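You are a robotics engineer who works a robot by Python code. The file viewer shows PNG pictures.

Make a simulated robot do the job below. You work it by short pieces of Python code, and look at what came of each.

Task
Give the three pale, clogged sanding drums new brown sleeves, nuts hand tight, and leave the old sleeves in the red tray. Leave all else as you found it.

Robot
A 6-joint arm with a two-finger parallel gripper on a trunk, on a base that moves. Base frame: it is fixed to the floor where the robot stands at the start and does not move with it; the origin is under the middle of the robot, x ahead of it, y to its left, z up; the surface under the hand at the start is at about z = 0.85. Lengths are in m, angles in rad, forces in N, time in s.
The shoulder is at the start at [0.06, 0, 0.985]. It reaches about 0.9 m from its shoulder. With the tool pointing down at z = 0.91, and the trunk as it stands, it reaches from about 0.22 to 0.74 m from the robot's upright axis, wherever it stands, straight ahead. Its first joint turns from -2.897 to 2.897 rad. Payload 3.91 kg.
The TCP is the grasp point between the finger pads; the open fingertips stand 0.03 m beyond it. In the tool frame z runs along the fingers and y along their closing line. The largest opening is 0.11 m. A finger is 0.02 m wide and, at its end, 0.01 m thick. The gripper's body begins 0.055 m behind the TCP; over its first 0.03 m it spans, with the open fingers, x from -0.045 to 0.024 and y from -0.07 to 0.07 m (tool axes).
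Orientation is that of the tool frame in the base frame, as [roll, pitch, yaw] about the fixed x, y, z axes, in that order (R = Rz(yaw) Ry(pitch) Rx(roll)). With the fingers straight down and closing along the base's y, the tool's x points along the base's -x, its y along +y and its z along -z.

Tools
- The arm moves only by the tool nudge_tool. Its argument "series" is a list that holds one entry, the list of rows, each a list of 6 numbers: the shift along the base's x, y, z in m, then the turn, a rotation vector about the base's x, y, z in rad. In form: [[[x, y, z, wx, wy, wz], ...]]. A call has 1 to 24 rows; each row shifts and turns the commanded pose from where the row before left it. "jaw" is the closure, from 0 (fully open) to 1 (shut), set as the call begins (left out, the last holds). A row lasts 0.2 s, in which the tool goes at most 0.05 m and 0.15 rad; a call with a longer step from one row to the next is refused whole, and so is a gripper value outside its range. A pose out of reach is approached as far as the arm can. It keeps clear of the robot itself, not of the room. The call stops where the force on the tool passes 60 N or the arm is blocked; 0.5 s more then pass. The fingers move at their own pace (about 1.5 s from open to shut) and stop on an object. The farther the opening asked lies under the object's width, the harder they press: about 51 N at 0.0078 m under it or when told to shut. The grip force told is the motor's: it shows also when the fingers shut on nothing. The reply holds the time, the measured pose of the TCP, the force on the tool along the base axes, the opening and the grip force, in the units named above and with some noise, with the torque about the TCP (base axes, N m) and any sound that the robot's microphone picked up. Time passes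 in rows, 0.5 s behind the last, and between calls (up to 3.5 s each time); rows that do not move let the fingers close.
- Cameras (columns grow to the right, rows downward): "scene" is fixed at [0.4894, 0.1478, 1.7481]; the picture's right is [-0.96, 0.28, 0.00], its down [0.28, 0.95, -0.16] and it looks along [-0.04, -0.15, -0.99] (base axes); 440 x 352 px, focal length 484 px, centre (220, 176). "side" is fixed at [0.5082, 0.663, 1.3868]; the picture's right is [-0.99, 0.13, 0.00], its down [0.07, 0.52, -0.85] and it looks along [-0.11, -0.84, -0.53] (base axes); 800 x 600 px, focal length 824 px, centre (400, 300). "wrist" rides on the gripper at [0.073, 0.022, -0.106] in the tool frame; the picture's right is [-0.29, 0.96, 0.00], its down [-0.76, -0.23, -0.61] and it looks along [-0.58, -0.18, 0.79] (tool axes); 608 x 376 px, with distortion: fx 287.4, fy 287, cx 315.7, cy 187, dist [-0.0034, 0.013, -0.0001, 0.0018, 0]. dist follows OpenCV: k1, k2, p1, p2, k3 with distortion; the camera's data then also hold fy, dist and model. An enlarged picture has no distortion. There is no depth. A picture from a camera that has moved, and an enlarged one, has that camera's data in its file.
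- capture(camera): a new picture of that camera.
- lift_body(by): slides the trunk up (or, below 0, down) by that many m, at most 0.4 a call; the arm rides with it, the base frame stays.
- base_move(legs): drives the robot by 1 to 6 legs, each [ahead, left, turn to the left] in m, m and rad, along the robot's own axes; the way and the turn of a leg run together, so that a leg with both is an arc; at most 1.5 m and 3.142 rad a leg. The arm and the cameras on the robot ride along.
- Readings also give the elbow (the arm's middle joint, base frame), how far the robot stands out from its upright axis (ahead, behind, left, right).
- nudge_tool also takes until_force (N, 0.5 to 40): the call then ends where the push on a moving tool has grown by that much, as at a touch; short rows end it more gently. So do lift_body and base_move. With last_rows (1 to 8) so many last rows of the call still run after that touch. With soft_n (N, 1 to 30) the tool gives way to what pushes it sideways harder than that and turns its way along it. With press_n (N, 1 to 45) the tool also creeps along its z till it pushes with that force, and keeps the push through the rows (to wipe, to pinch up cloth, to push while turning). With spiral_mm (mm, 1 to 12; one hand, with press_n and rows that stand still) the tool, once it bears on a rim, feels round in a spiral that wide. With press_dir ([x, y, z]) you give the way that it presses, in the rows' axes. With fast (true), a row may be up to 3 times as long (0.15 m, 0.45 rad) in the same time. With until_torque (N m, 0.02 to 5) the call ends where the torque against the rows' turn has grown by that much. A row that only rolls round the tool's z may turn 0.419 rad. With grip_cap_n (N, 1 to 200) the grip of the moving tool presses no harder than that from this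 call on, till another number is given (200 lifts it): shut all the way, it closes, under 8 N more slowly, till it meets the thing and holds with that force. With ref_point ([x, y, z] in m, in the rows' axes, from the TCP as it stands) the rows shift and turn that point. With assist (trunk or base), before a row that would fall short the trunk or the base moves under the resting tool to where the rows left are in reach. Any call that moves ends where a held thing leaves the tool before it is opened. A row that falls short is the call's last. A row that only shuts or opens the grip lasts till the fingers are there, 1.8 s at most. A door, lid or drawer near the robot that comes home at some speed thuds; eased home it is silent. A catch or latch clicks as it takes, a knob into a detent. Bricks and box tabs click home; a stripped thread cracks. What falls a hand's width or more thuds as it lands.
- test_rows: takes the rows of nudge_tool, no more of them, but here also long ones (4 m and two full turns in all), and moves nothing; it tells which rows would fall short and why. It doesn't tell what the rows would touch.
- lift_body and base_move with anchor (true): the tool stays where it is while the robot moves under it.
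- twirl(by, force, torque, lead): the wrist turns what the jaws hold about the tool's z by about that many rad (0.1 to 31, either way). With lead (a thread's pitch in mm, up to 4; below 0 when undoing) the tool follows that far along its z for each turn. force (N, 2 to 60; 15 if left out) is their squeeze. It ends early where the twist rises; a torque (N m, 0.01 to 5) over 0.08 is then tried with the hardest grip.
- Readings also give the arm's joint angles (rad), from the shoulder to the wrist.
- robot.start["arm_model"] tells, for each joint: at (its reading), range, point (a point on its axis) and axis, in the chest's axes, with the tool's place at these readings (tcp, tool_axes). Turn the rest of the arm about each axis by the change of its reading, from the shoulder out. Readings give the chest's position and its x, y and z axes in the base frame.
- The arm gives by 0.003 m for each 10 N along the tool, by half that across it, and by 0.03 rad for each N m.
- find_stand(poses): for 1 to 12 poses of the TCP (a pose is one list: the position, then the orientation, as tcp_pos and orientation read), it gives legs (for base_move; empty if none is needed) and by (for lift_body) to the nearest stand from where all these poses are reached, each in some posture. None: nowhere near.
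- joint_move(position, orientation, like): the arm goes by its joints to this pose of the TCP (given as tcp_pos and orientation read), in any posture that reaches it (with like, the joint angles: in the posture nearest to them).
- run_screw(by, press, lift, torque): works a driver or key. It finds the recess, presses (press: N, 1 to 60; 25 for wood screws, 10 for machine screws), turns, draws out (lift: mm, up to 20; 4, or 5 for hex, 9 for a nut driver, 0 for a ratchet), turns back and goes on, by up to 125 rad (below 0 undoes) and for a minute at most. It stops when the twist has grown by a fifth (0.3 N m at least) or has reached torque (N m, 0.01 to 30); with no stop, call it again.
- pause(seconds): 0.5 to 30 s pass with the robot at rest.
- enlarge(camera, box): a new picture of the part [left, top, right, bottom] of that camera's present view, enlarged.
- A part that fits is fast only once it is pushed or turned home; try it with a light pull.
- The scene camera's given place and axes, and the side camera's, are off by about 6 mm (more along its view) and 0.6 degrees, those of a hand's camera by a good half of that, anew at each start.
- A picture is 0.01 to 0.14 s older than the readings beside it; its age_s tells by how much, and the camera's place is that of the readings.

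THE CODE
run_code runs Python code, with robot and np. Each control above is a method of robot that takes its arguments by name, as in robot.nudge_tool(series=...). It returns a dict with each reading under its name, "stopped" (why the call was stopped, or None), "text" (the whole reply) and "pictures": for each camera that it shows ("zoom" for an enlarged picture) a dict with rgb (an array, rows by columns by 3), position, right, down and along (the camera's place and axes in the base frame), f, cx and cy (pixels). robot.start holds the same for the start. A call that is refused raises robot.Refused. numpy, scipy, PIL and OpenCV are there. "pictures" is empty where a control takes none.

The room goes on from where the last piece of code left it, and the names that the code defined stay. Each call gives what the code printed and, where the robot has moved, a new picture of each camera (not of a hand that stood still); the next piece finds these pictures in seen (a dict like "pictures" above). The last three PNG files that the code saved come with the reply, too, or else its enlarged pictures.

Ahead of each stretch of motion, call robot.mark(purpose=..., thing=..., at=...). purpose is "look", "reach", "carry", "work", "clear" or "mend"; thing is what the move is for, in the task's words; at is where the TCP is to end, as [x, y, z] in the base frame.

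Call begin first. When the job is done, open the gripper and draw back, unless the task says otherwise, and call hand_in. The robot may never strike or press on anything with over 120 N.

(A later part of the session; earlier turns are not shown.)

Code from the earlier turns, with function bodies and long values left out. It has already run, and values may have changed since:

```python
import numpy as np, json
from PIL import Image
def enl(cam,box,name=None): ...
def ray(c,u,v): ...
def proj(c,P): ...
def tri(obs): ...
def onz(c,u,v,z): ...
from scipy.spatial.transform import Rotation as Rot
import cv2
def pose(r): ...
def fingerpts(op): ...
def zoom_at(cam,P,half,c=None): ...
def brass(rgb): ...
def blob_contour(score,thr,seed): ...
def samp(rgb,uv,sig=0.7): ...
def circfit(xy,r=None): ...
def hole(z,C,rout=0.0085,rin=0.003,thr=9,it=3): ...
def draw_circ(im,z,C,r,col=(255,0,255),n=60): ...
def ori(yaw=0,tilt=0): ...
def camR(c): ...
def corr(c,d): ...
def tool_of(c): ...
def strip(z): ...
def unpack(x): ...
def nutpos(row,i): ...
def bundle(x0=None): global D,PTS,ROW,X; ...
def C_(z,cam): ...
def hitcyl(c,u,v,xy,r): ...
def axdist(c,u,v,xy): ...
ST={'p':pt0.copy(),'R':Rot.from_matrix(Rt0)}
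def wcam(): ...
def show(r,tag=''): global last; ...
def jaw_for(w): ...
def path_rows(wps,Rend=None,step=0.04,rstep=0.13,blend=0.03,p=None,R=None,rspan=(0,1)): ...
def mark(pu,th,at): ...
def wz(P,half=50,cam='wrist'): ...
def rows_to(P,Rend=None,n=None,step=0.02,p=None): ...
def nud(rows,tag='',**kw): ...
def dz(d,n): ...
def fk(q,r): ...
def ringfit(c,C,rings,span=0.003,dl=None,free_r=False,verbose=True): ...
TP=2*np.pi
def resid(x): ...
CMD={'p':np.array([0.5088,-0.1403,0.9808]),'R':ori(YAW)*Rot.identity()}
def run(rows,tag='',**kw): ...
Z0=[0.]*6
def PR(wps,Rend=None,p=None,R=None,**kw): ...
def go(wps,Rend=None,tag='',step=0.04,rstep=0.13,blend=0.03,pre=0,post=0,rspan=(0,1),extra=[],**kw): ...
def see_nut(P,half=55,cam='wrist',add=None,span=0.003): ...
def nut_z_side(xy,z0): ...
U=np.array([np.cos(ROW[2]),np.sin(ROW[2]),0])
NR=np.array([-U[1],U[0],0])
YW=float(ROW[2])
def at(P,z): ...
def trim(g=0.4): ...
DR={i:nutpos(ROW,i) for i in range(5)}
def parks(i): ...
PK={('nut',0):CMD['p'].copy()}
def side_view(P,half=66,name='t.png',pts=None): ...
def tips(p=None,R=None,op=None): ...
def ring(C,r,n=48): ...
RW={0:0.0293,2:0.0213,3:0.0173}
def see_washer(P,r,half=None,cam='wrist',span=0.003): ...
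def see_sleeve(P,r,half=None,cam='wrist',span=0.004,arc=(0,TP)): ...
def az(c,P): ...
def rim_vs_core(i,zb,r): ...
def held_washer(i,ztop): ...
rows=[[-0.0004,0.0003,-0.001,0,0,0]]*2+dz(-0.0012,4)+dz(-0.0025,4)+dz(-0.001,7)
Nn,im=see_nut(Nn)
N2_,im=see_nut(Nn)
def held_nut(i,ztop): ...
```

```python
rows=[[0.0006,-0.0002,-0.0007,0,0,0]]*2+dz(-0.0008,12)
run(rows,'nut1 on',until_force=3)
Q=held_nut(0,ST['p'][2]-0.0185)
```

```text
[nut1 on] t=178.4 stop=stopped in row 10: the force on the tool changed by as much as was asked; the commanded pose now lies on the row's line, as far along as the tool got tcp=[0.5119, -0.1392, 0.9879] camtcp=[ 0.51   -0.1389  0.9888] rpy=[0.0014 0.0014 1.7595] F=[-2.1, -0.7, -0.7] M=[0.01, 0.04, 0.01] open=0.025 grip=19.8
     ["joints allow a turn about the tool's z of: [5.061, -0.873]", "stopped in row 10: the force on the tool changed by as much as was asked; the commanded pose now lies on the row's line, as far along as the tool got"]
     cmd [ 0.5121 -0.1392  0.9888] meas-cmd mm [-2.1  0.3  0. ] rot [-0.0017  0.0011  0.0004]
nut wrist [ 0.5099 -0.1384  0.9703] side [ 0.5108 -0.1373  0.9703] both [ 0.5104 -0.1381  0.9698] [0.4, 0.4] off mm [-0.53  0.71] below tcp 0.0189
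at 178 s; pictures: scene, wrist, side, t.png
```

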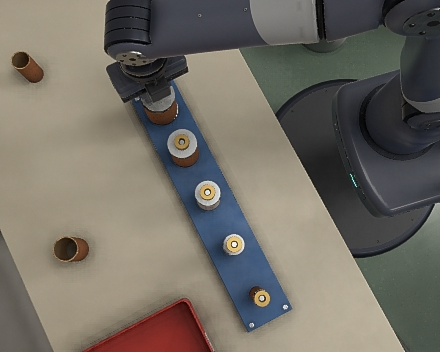

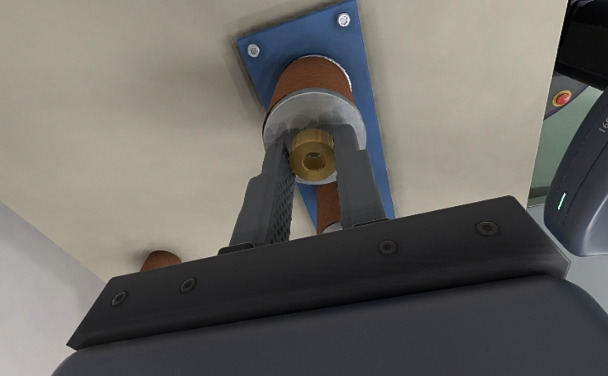

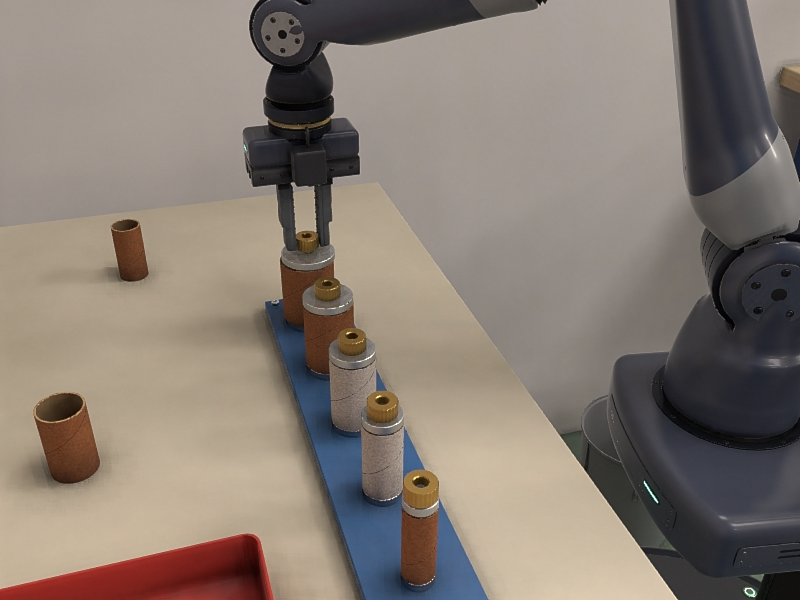

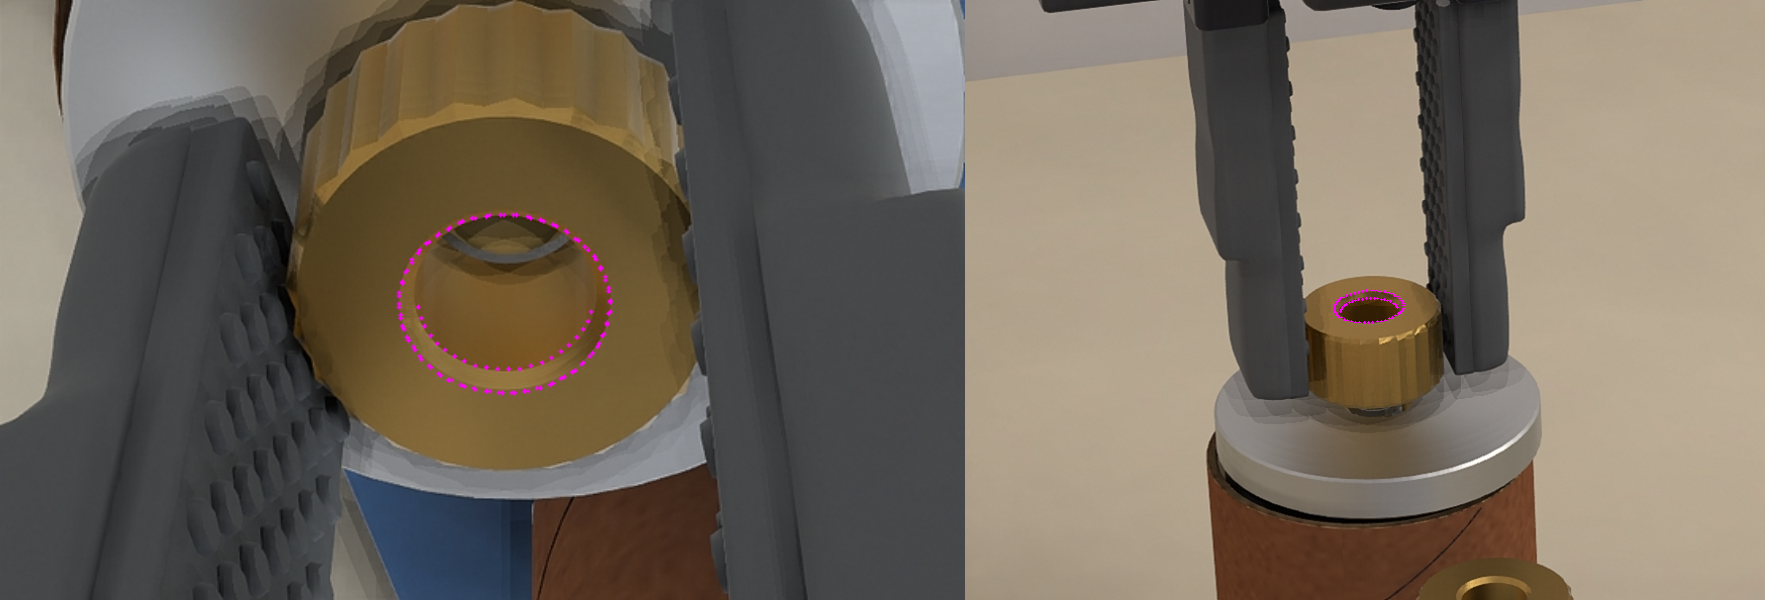

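```python
mark('work','nut of the big drum',at(DR[0],0.983))
rows=[[-0.0005,0.0001,-0.0004,0,0,-0.08]]*2+[[0,0,-0.15*0.0015/TP,0,0,-0.149]]*16
run(rows,'start thread',until_torque=0.25)
Q,im=nut_z_side(DR[0],0.969); C,im2=see_nut(at(DR[0],0.969)); Image.fromarray(im).save('t.png')
```

```text
[start thread] t=182.3 stop=None tcp=[0.51, -0.1379, 0.9864] camtcp=[ 0.5122 -0.1386  0.9888] rpy=[-0.0019  0.0068 -0.788 ] F=[-5.4, 1.9, 2.4] M=[0.08, 0.07, 0.01] open=0.025 grip=19.2
     ["joints allow a turn about the tool's z of: [2.443, -3.491]"]
     cmd [ 0.5111 -0.139   0.9874] meas-cmd mm [1.1 0.4 1.5] rot [ 0.0035  0.0062 -0.0031]
nut top [ 0.5106 -0.1388  0.9689]
nut at [ 0.5127 -0.1395  0.969 ] off [ 1.78 -0.74  0.  ] from tcp [  0.52  -0.94 -19.85]
at 182 s; pictures: scene, wrist, side, t.png
```

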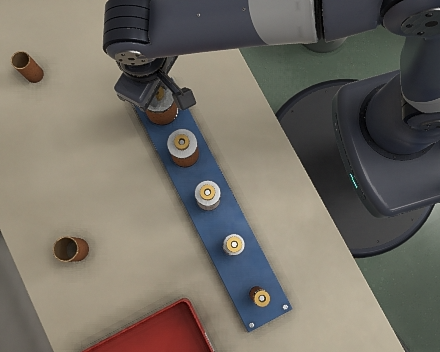

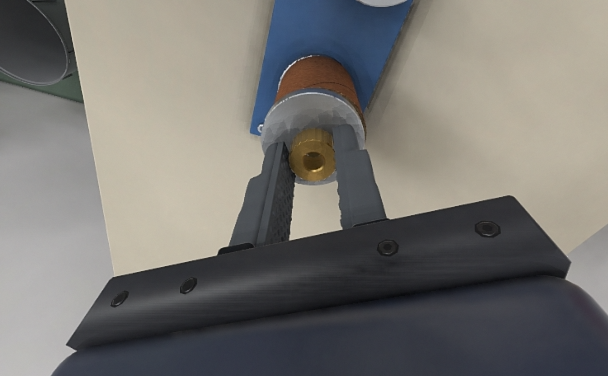

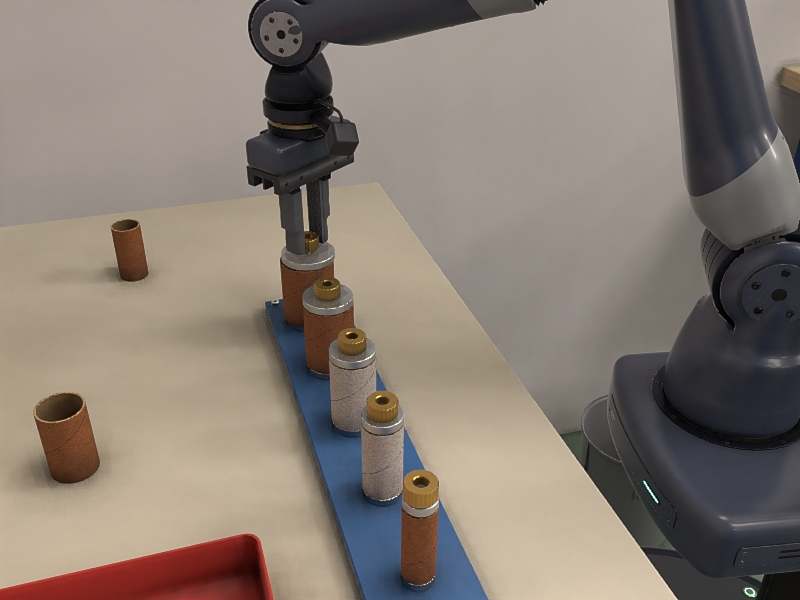

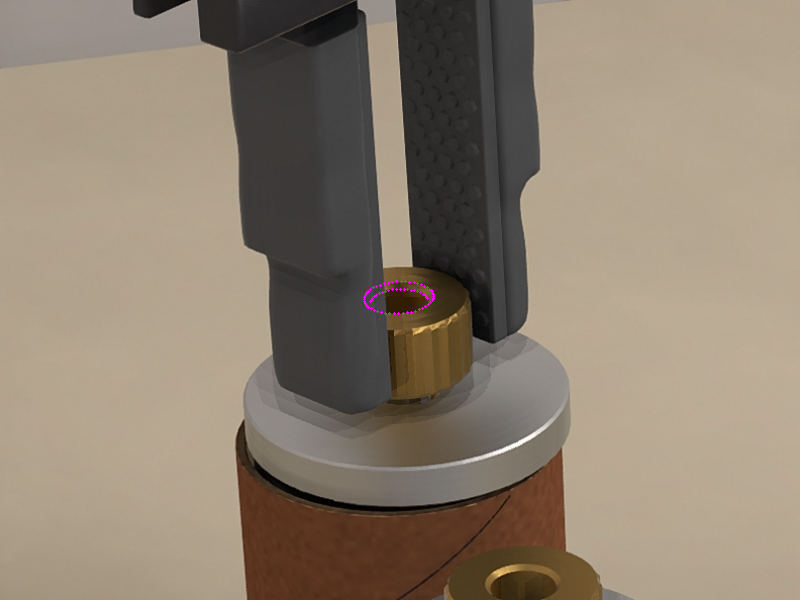

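```python
r=show(robot.twirl(by=24,force=20,torque=0.08,lead=1.5),'twirl on 1')
print(r['joint angles'])
Q,im=nut_z_side(DR[0],0.965); Image.fromarray(im).save('t.png')
```

```text
[twirl on 1] t=257.5 stop=the twist at the wrist rose to the torque asked for tcp=[0.5114, -0.1391, 0.9835] camtcp=[ 0.5121 -0.1382  0.9848] rpy=[-0.0084  0.006  -0.567 ] F=[0.0, -0.9, -0.4] M=[0.02, 0.03, -0.02] open=0.0398 grip=0.0
     ['mean force: [0.17, -0.28, 0.36]', 'fingers rolled: 19.321', 'strokes: 9', 'stopped: the twist at the wrist rose to the torque asked for']
[0.297, 0.534, 0.0, 1.325, -0.003, 1.293, 0.272]
nut top [ 0.5107 -0.1388  0.9643]
at 258 s; pictures: scene, wrist, side, t.png
```

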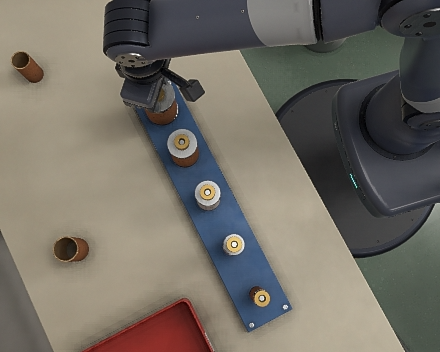

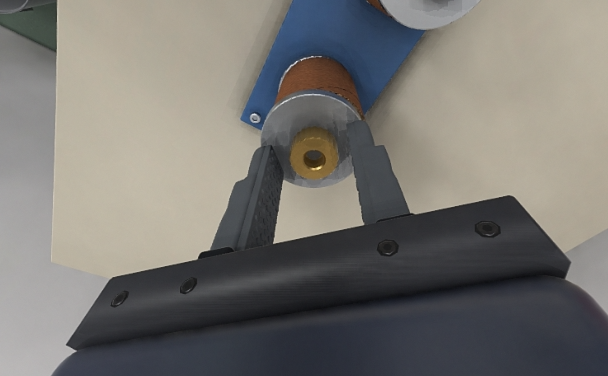

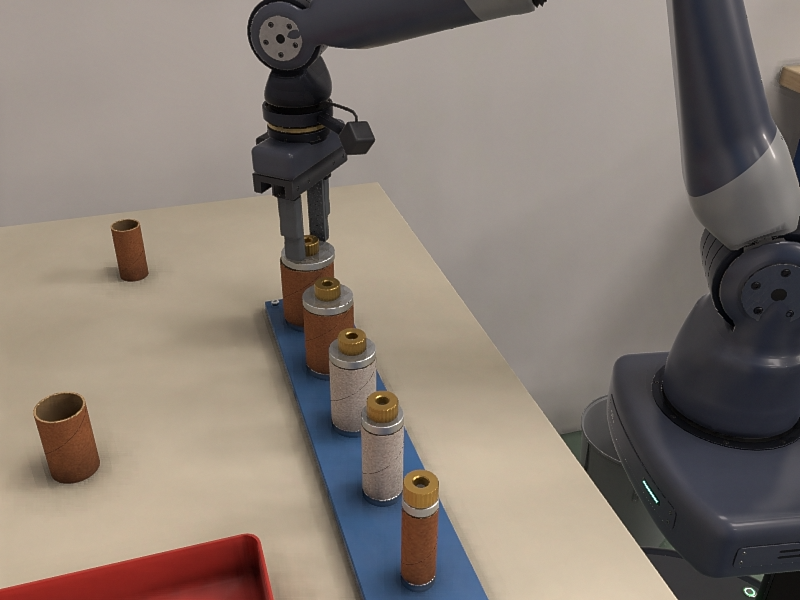

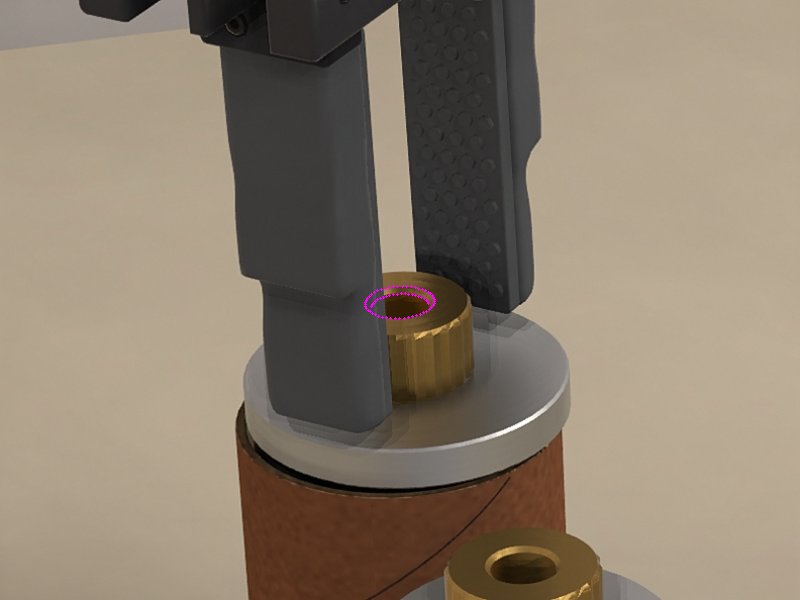

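```python
CMD['p']=np.array([0.5111,-0.139,0.9838]); CMD['R']=ori(-0.567)
run([[0,0,-0.0004,0,0,0]]*2+[Z0]*3,'firm grip',jaw=1.0,grip_cap_n=50)
run([[0,0,-0.00001,0,0,-0.04]]*22,'snug',until_torque=0.3)
Q,im=nut_z_side(DR[0],0.965); Image.fromarray(im).save('t.png')
```

```text
[firm grip] t=259.1 stop=None tcp=[0.5113, -0.1387, 0.984] camtcp=[ 0.5109 -0.1386  0.985 ] rpy=[-0.0074  0.009  -0.5696] F=[-1.6, 3.3, 2.0] M=[0.05, 0.07, -0.02] open=0.024 grip=50.5
     ['mean force: [-2.05, 1.83, 1.52]', "joints allow a turn about the tool's z of: [2.618, -3.142]"]
     cmd [ 0.5111 -0.139   0.983 ] meas-cmd mm [-0.2  0.4  2. ] rot [-0.0014  0.0116 -0.0026]
[snug] t=263.2 stop=stopped in row 9: the torque grew by the amount asked; the commanded pose is now the measured one tcp=[0.5101, -0.1377, 0.9832] camtcp=[ 0.5103 -0.1382  0.9845] rpy=[-0.0079  0.0062 -0.8752] F=[0.6, -0.9, -0.4] M=[0.02, -0.21, -0.11] open=0.0239 grip=50.6
     ["joints allow a turn about the tool's z of: [2.443, -3.491]", 'stopped in row 9: the torque grew by the amount asked; the commanded pose is now the measured one']
     cmd [ 0.5103 -0.1382  0.9845] meas-cmd mm [0. 0. 0.] rot [0. 0. 0.]
nut top [ 0.5107 -0.1388  0.9642]
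at 263 s; pictures: scene, wrist, side, t.png
```

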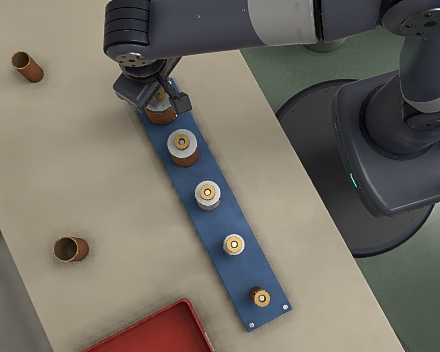

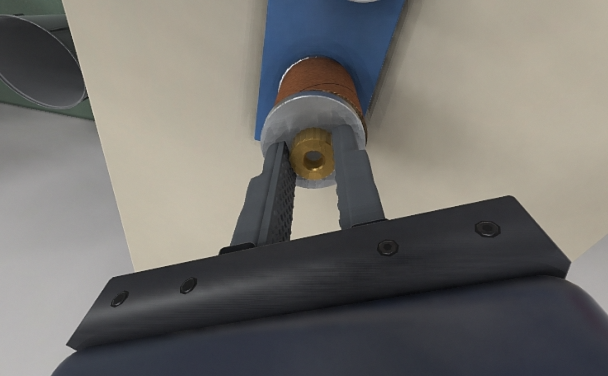

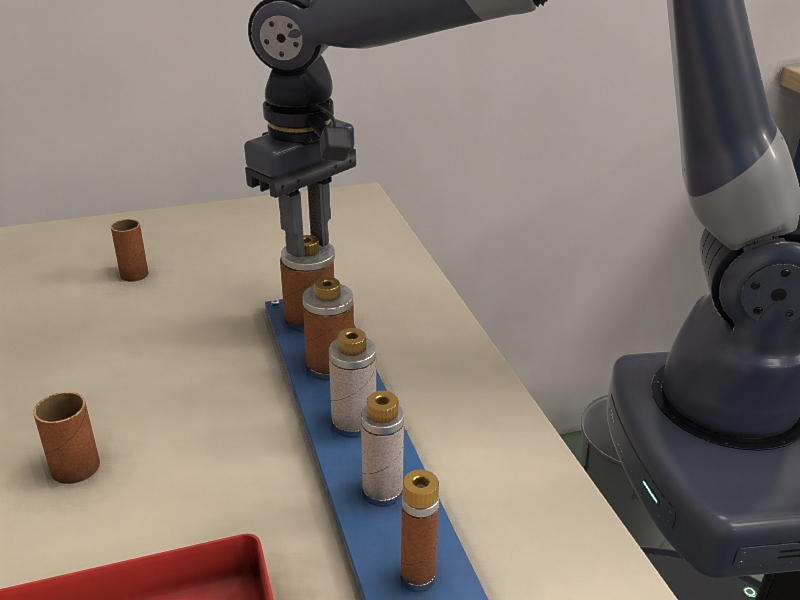

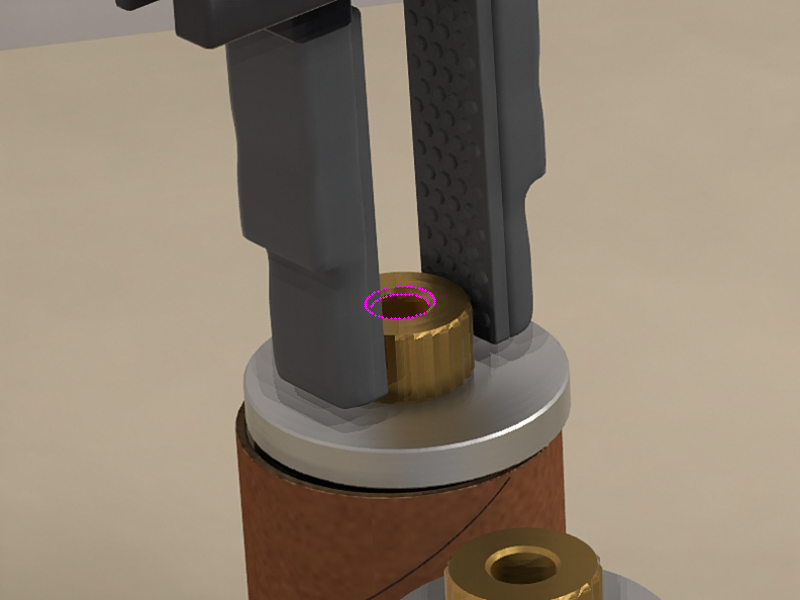

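```python
run([[0,0,-0.00001,0,0,-0.035]]*4,'snug2')
```

```text
[snug2] t=264.3 stop=None tcp=[0.51, -0.1374, 0.9832] camtcp=[ 0.5116 -0.1382  0.9856] rpy=[-0.0051  0.0052 -0.9947] F=[0.0, -1.0, 1.4] M=[0.03, -0.02, 0.43] open=0.024 grip=51.1
     ["joints allow a turn about the tool's z of: [2.269, -3.665]"]
     cmd [ 0.5103 -0.1382  0.9845] meas-cmd mm [ 1.3 -0.1  1.2] rot [ 0.0006 -0.0029  0.0205]
at 264 s; pictures: scene, wrist, side
```

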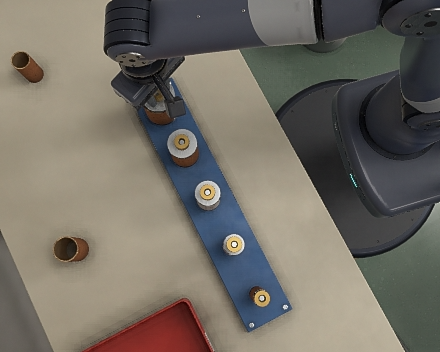

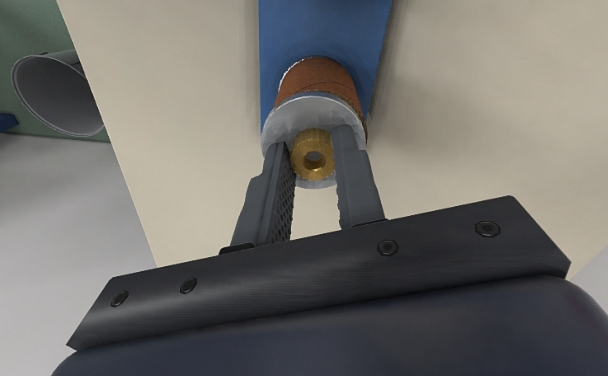

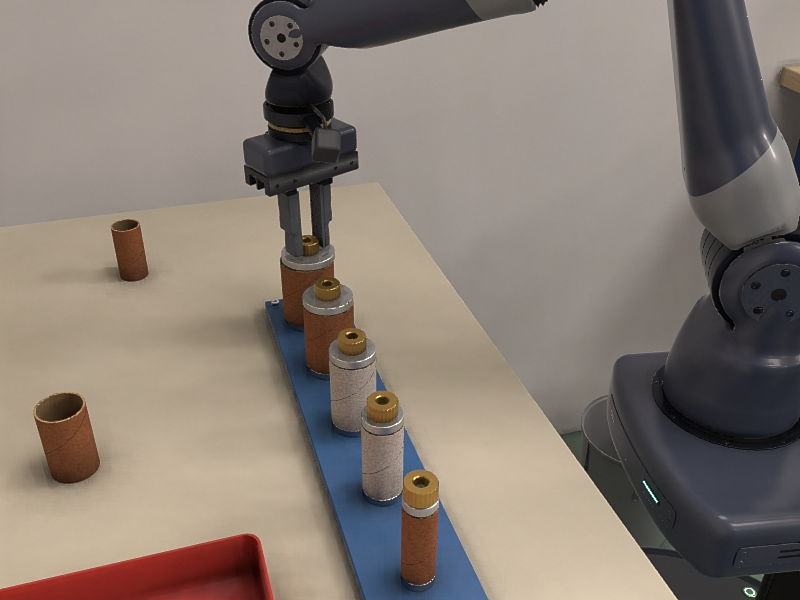

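```python
run([[0,0,-0.00001,0,0,-0.03]]*3,'snug3')
Q,im=nut_z_side(DR[0],0.965); Image.fromarray(im).save('t.png')
```

```text
[snug3] t=265.1 stop=None tcp=[0.5104, -0.1378, 0.9832] camtcp=[ 0.5119 -0.1378  0.9844] rpy=[-0.003   0.0106 -1.0817] F=[-2.1, 1.5, -0.7] M=[0.06, -0.01, 0.57] open=0.0242 grip=50.9
     ["joints allow a turn about the tool's z of: [2.094, -3.665]"]
     cmd [ 0.5103 -0.1382  0.9845] meas-cmd mm [ 1.5  0.3 -0.1] rot [ 0.0062 -0.0024  0.0235]
nut top [ 0.5107 -0.1388  0.9642]
at 265 s; pictures: scene, wrist, side, t.png
```

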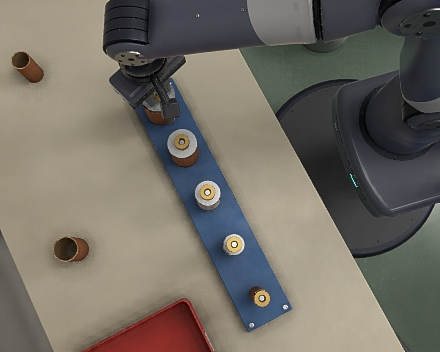

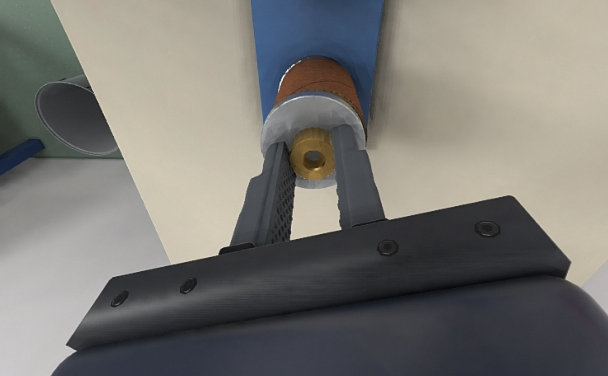

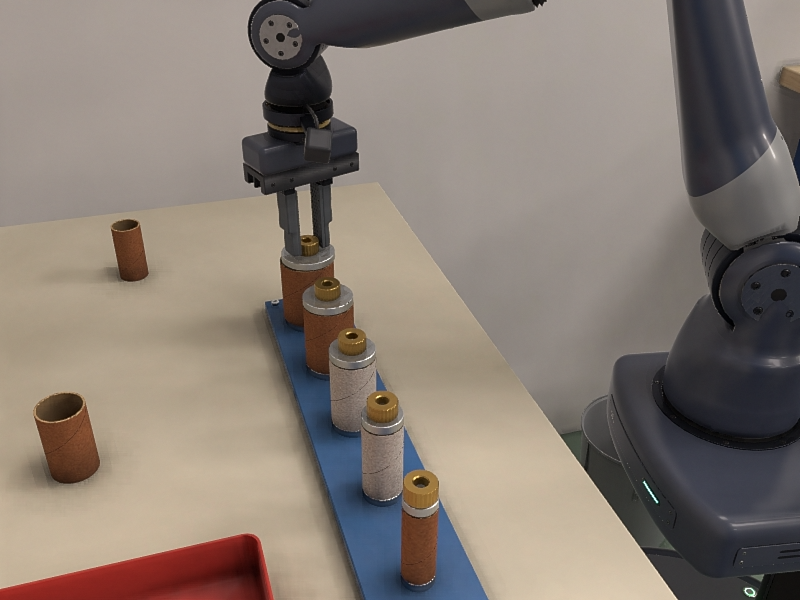

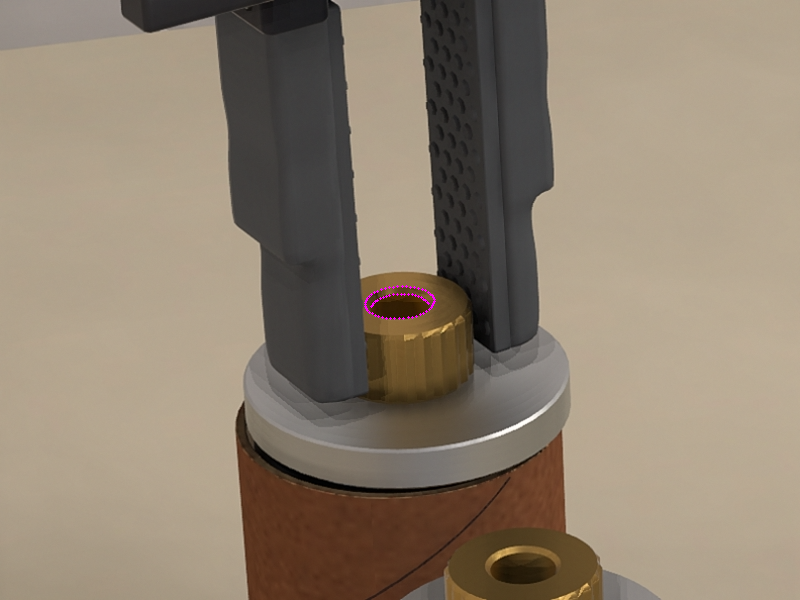

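```python
i=2
mark('reach','nut of the middle pale drum',at(DR[i],0.983))
CMD['p']=np.array([0.5108,-0.1382,0.9843])
go([at(DR[0],1.02),at(DR[i],1.02),at(DR[i],0.987)],ori(YW-np.pi),'to nut3',step=0.035,blend=0.025,pre=2,post=2,jaw=jaw_for(0.042),extra=dz(-0.002,2),rspan=(0.1,0.9))
C,im=see_nut(DR[i]); C2,im2=see_nut(DR[0],half=70); Image.fromarray(np.hstack([im,im2])).save('t.png')
```

```text
[to nut3] t=268.4 stop=None tcp=[0.4738, 0.05, 0.983] camtcp=[0.4749 0.0484 0.9849] rpy=[ 0.0025  0.0005 -1.3758] F=[-0.4, 0.5, -0.9] M=[0.02, -0.01, 0.01] open=0.0424 grip=0.1
     ['mean force: [-0.36, -0.22, -0.25]', "joints allow a turn about the tool's z of: [1.396, -4.363]"]
     cmd [0.475  0.0492 0.983 ] meas-cmd mm [-0.1 -0.8  1.9] rot [ 0.0009 -0.0024  0.0067]
nut at [0.4767 0.0483 0.9641] off [ 1.66 -0.91  0.  ] from tcp [  1.73  -0.07 -20.77]
nut at [ 0.5137 -0.1382  0.9641] off [2.77 0.58 0.  ] from tcp [  38.74 -186.59  -20.81]
at 268 s; pictures: scene, wrist, side, t.png
```

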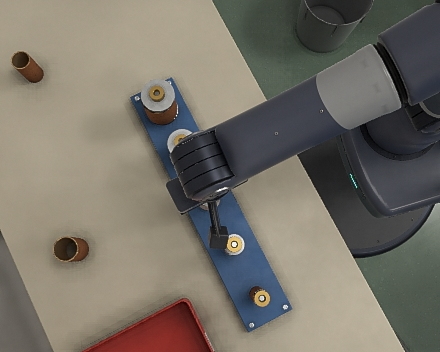

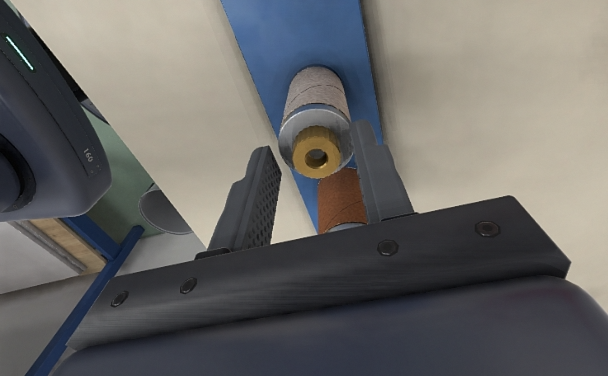

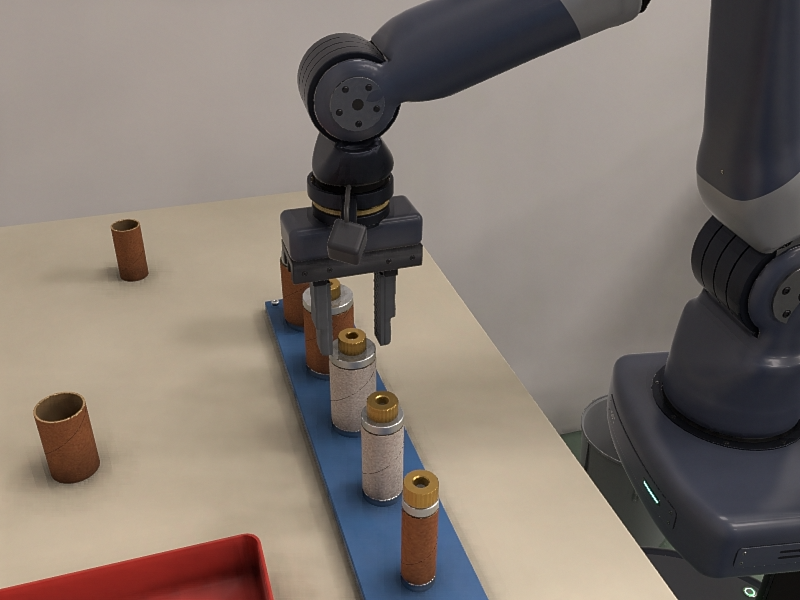

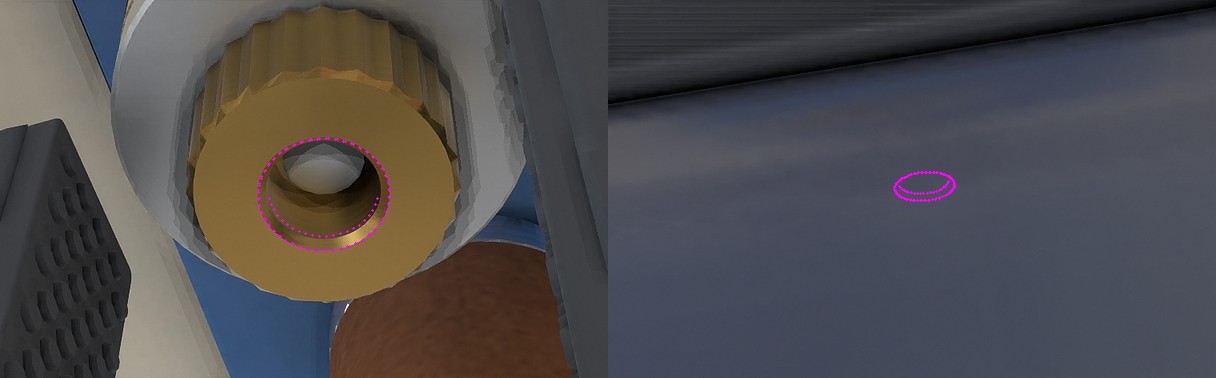

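```python
CMD['p']=np.array([0.4738,0.0493,0.984]); CMD['R']=Rot.from_rotvec([0,-0.001,0.005])*CMD['R']
DR[2]=np.array([0.4753,0.0492,0.9641])
go([at(DR[2],0.9828)],ori(YW-np.pi),'grip nut3',post=5,jaw=1.0,grip_cap_n=50)
C,im=see_nut(DR[2])
mark('work','nut of the middle pale drum',at(DR[2],0.992))
run([[0,0,0,0,0,0.02]]*2,'break loose')
```

```text
[grip nut3] t=269.7 stop=None tcp=[0.4749, 0.0497, 0.9818] camtcp=[0.477  0.0487 0.9833] rpy=[ 0.002  -0.0004 -1.3762] F=[2.2, -1.0, 2.1] M=[0.08, 0.06, 0.01] open=0.0247 grip=51.2
     ['mean force: [0.96, -1.07, 1.5]', "joints allow a turn about the tool's z of: [1.396, -4.363]"]
     cmd [0.4753 0.0492 0.9828] meas-cmd mm [ 1.7 -0.5  0.5] rot [ 0.     -0.002   0.0063]
nut at [0.4769 0.0483 0.9641] off [ 1.61 -0.93  0.  ] from tcp [ -0.04  -0.41 -19.18]
[break loose] t=270.3 stop=None tcp=[0.4749, 0.0497, 0.9818] camtcp=[0.4756 0.0503 0.982 ] rpy=[ 0.0015 -0.0007 -1.3488] F=[-0.9, -1.7, 1.0] M=[0.0, -0.01, -0.16] open=0.0247 grip=50.7
     ["joints allow a turn about the tool's z of: [1.396, -4.363]"]
     cmd [0.4753 0.0492 0.9828] meas-cmd mm [ 0.3  1.1 -0.8] rot [-0.0004 -0.0016 -0.0063]
at 270 s; pictures: scene, wrist, side, 220_zoom.png
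```

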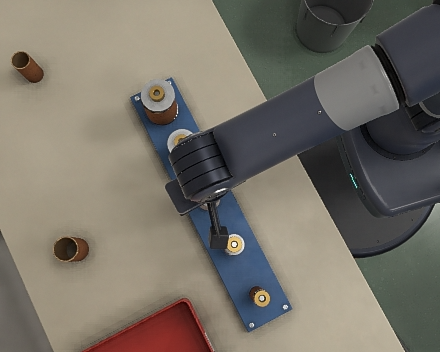

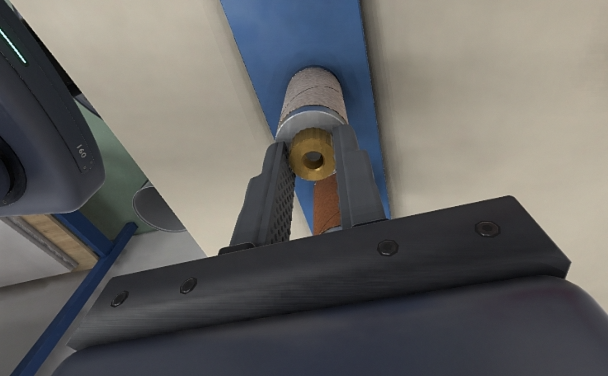

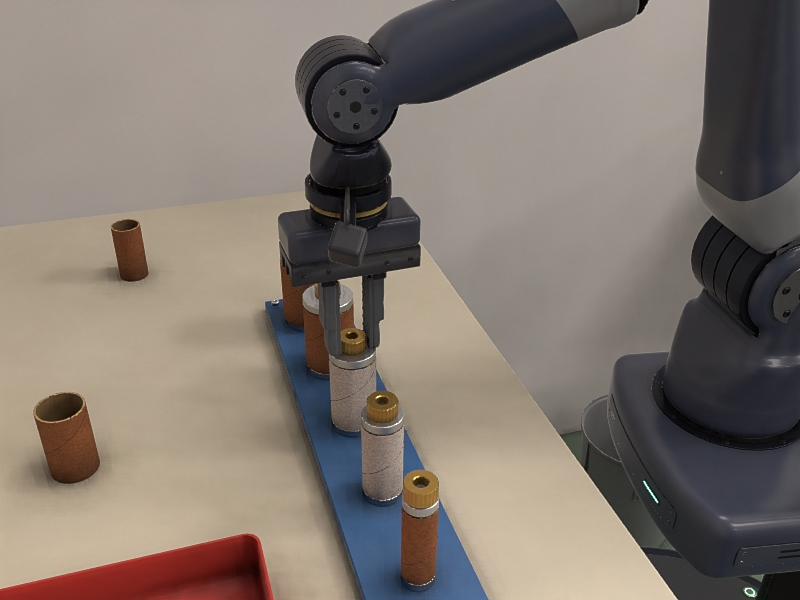

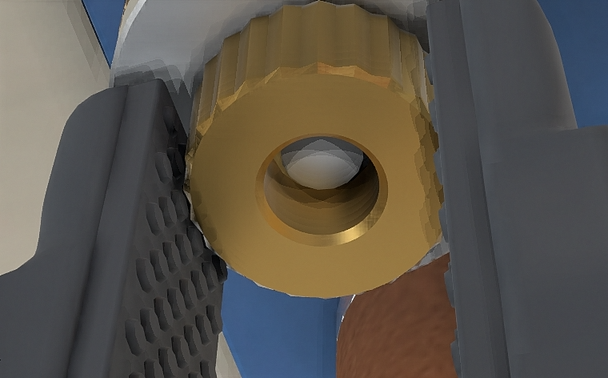

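```python
def spin_off(tag):
    for k in range(3):
        r=show(robot.twirl(by=-28 if k==0 else -14,force=20,torque=0.6,lead=-1.5),tag)
        if r['stopped']: break
    return r
r=spin_off('twirl off 3')
Q=held_nut(2,ST['p'][2]-0.0185)
```

```text
[twirl off 3] t=330.5 stop=None tcp=[0.4755, 0.0497, 0.9861] camtcp=[0.4753 0.0498 0.9852] rpy=[ 0.0041 -0.0058  2.6774] F=[0.0, -0.1, -0.1] M=[-0.04, 0.01, 0.03] open=0.0395 grip=0.0
     ['mean force: [-0.14, 0.31, 0.48]', 'fingers rolled: -16.581', 'strokes: 6']
[twirl off 3] t=359.7 stop=it has come off its thread and is still held tcp=[0.4753, 0.0502, 0.993] camtcp=[0.4757 0.049  0.9932] rpy=[ 0.0068 -0.0055  2.683 ] F=[0.6, -0.4, -0.1] M=[0.03, 0.01, 0.0] open=0.0246 grip=19.2
     ['fingers rolled: -6.283', 'strokes: 3', 'stopped: it has come off its thread and is still held']
nut wrist [0.4765 0.0485 0.9747] side [0.472  0.0528 0.9747] both [0.4733 0.0497 0.9718] [1.7, 1.7] off mm [-1.98  0.48] below tcp 0.0214
at 360 s; pictures: scene, wrist, side, t.png
```

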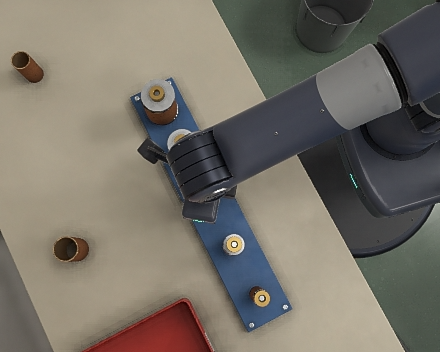

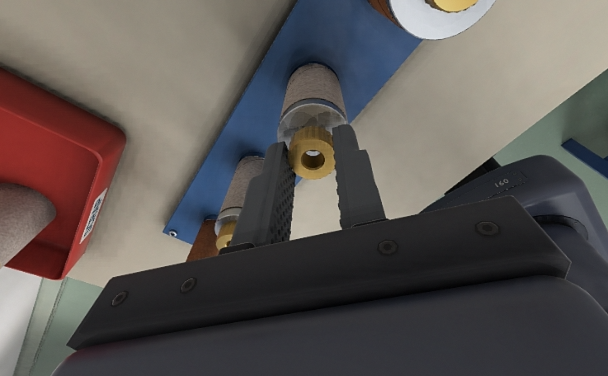

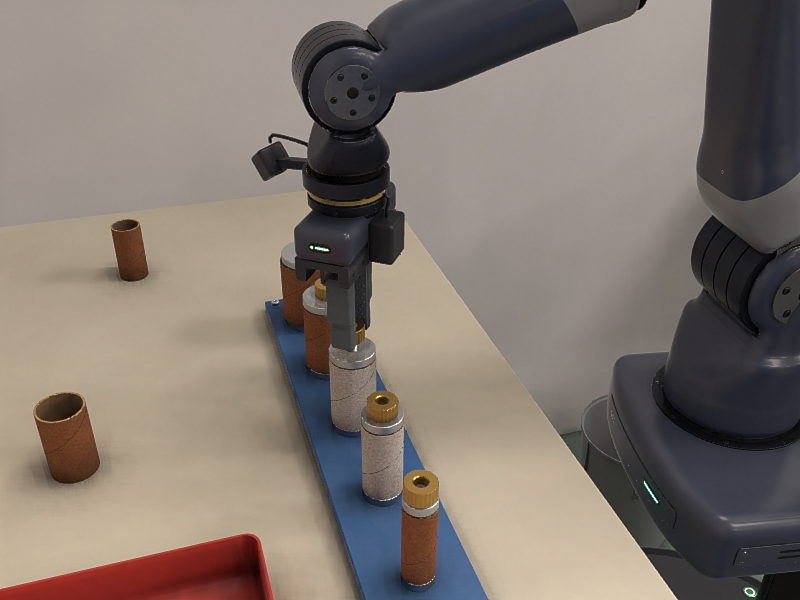

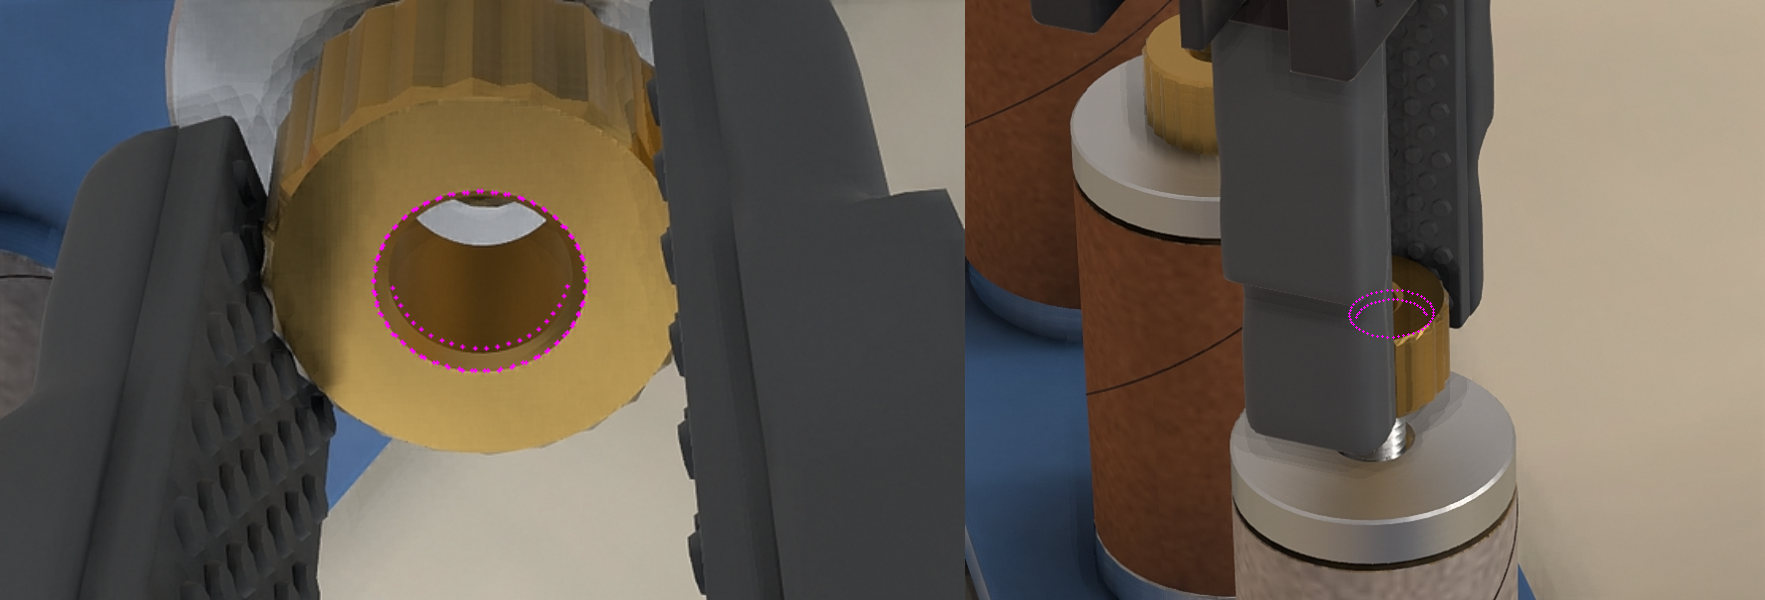

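```python
def parks(i): return DR[i]+0.128*NR-0.04*U, DR[i]+0.128*NR+0.045*U
def resync(xy):
    "after a twirl: the commanded pose is still on the axis"
    e=(ST['R']*ori().inv()).as_euler('xyz')
    CMD['p']=np.array([xy[0],xy[1],0.6*ST['p'][2]+0.4*last['tcp_pos'][2]]); CMD['R']=Rot.from_rotvec(0.5*(ST['R']*ori(e[2]).inv()).as_rotvec())*ori(e[2])
def park_nut(i,name):
    pn,pw=parks(i); resync(DR[i])
    mark('carry','nut of the %s'%name,at(pn,0.883))
    go([at(DR[i],1.025),at(pn,1.025),at(pn,0.888)],ori(YW),'nut to park',step=0.03,blend=0.025,rspan=(0.08,0.75))
    run(dz(-0.001,10),'nut down',until_force=2.5)
    PK['nut',i]=ST['p'].copy()
def to_washer(i,name):
    pn,pw=parks(i)
    mark('reach','washer of the %s'%name,at(DR[i],0.9752))
    go([at(pn,1.015),at(DR[i],1.015),at(DR[i],0.979)],ori(YW),'to washer',step=0.035,pre=2,post=2,extra=dz(-0.0019,2),jaw=jaw_for(2*RW[i]+0.018))
    C,im=see_washer(at(DR[i],0.951),RW[i]); Image.fromarray(im).save('t2.png')
    side_view(at(DR[i],0.95),pts=np.vstack([tips(),ring(at(DR[i],0.943),RW[i])]))
    return C
park_nut(2,'middle pale drum')
assert last['stopped'] and last['opening']>0.02
C=to_washer(2,'middle pale drum')
```

```text
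[nut to park] t=362.6 stop=None tcp=[0.3569, -0.0137, 0.8873] camtcp=[ 0.3568 -0.0131  0.8875] rpy=[-0.0004  0.0013  1.7598] F=[-0.2, -0.5, -0.9] M=[0.02, 0.0, -0.04] open=0.0243 grip=49.1
     ["joints allow a turn about the tool's z of: [4.712, -1.222]"]
     cmd [ 0.357 -0.014  0.888] meas-cmd mm [-0.2  0.9 -0.5] rot [-0.0013 -0.0006  0.0008]
[nut down] t=364.7 stop=stopped in row 8: the force on the tool changed by as much as was asked; the commanded pose now lies on the row's line, as far along as the tool got tcp=[0.3568, -0.0128, 0.8822] camtcp=[ 0.3574 -0.0131  0.8826] rpy=[ 0.0003 -0.0006  1.7609] F=[-0.4, -0.4, 0.8] M=[0.02, 0.04, 0.01] open=0.0243 grip=48.6
     ["joints allow a turn about the tool's z of: [4.712, -1.222]", "stopped in row 8: the force on the tool changed by as much as was asked; the commanded pose now lies on the row's line, as far along as the tool got"]
     cmd [ 0.357  -0.014   0.8826] meas-cmd mm [0.4 0.9 0. ] rot [0.0006 0.0005 0.0019]
[to washer] t=368.4 stop=None tcp=[0.4761, 0.0499, 0.9746] camtcp=[0.4748 0.0508 0.9758] rpy=[0.0007 0.0003 1.76  ] F=[0.4, 0.1, 0.9] M=[-0.02, 0.02, -0.01] open=0.0599 grip=0.1
     ['mean force: [0.36, -0.2, -0.11]', "joints allow a turn about the tool's z of: [4.538, -1.222]"]
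     cmd [0.4753 0.0492 0.9752] meas-cmd mm [-0.5  1.6  0.6] rot [-0.0005  0.0007  0.0009]
washer at [0.4748 0.0501 0.951 ] dr -0.15 off [-0.54  0.9   0.  ] from tcp [ -0.03  -0.74 -24.76]
at 368 s; pictures: scene, wrist, side, t2.png, t.png
```

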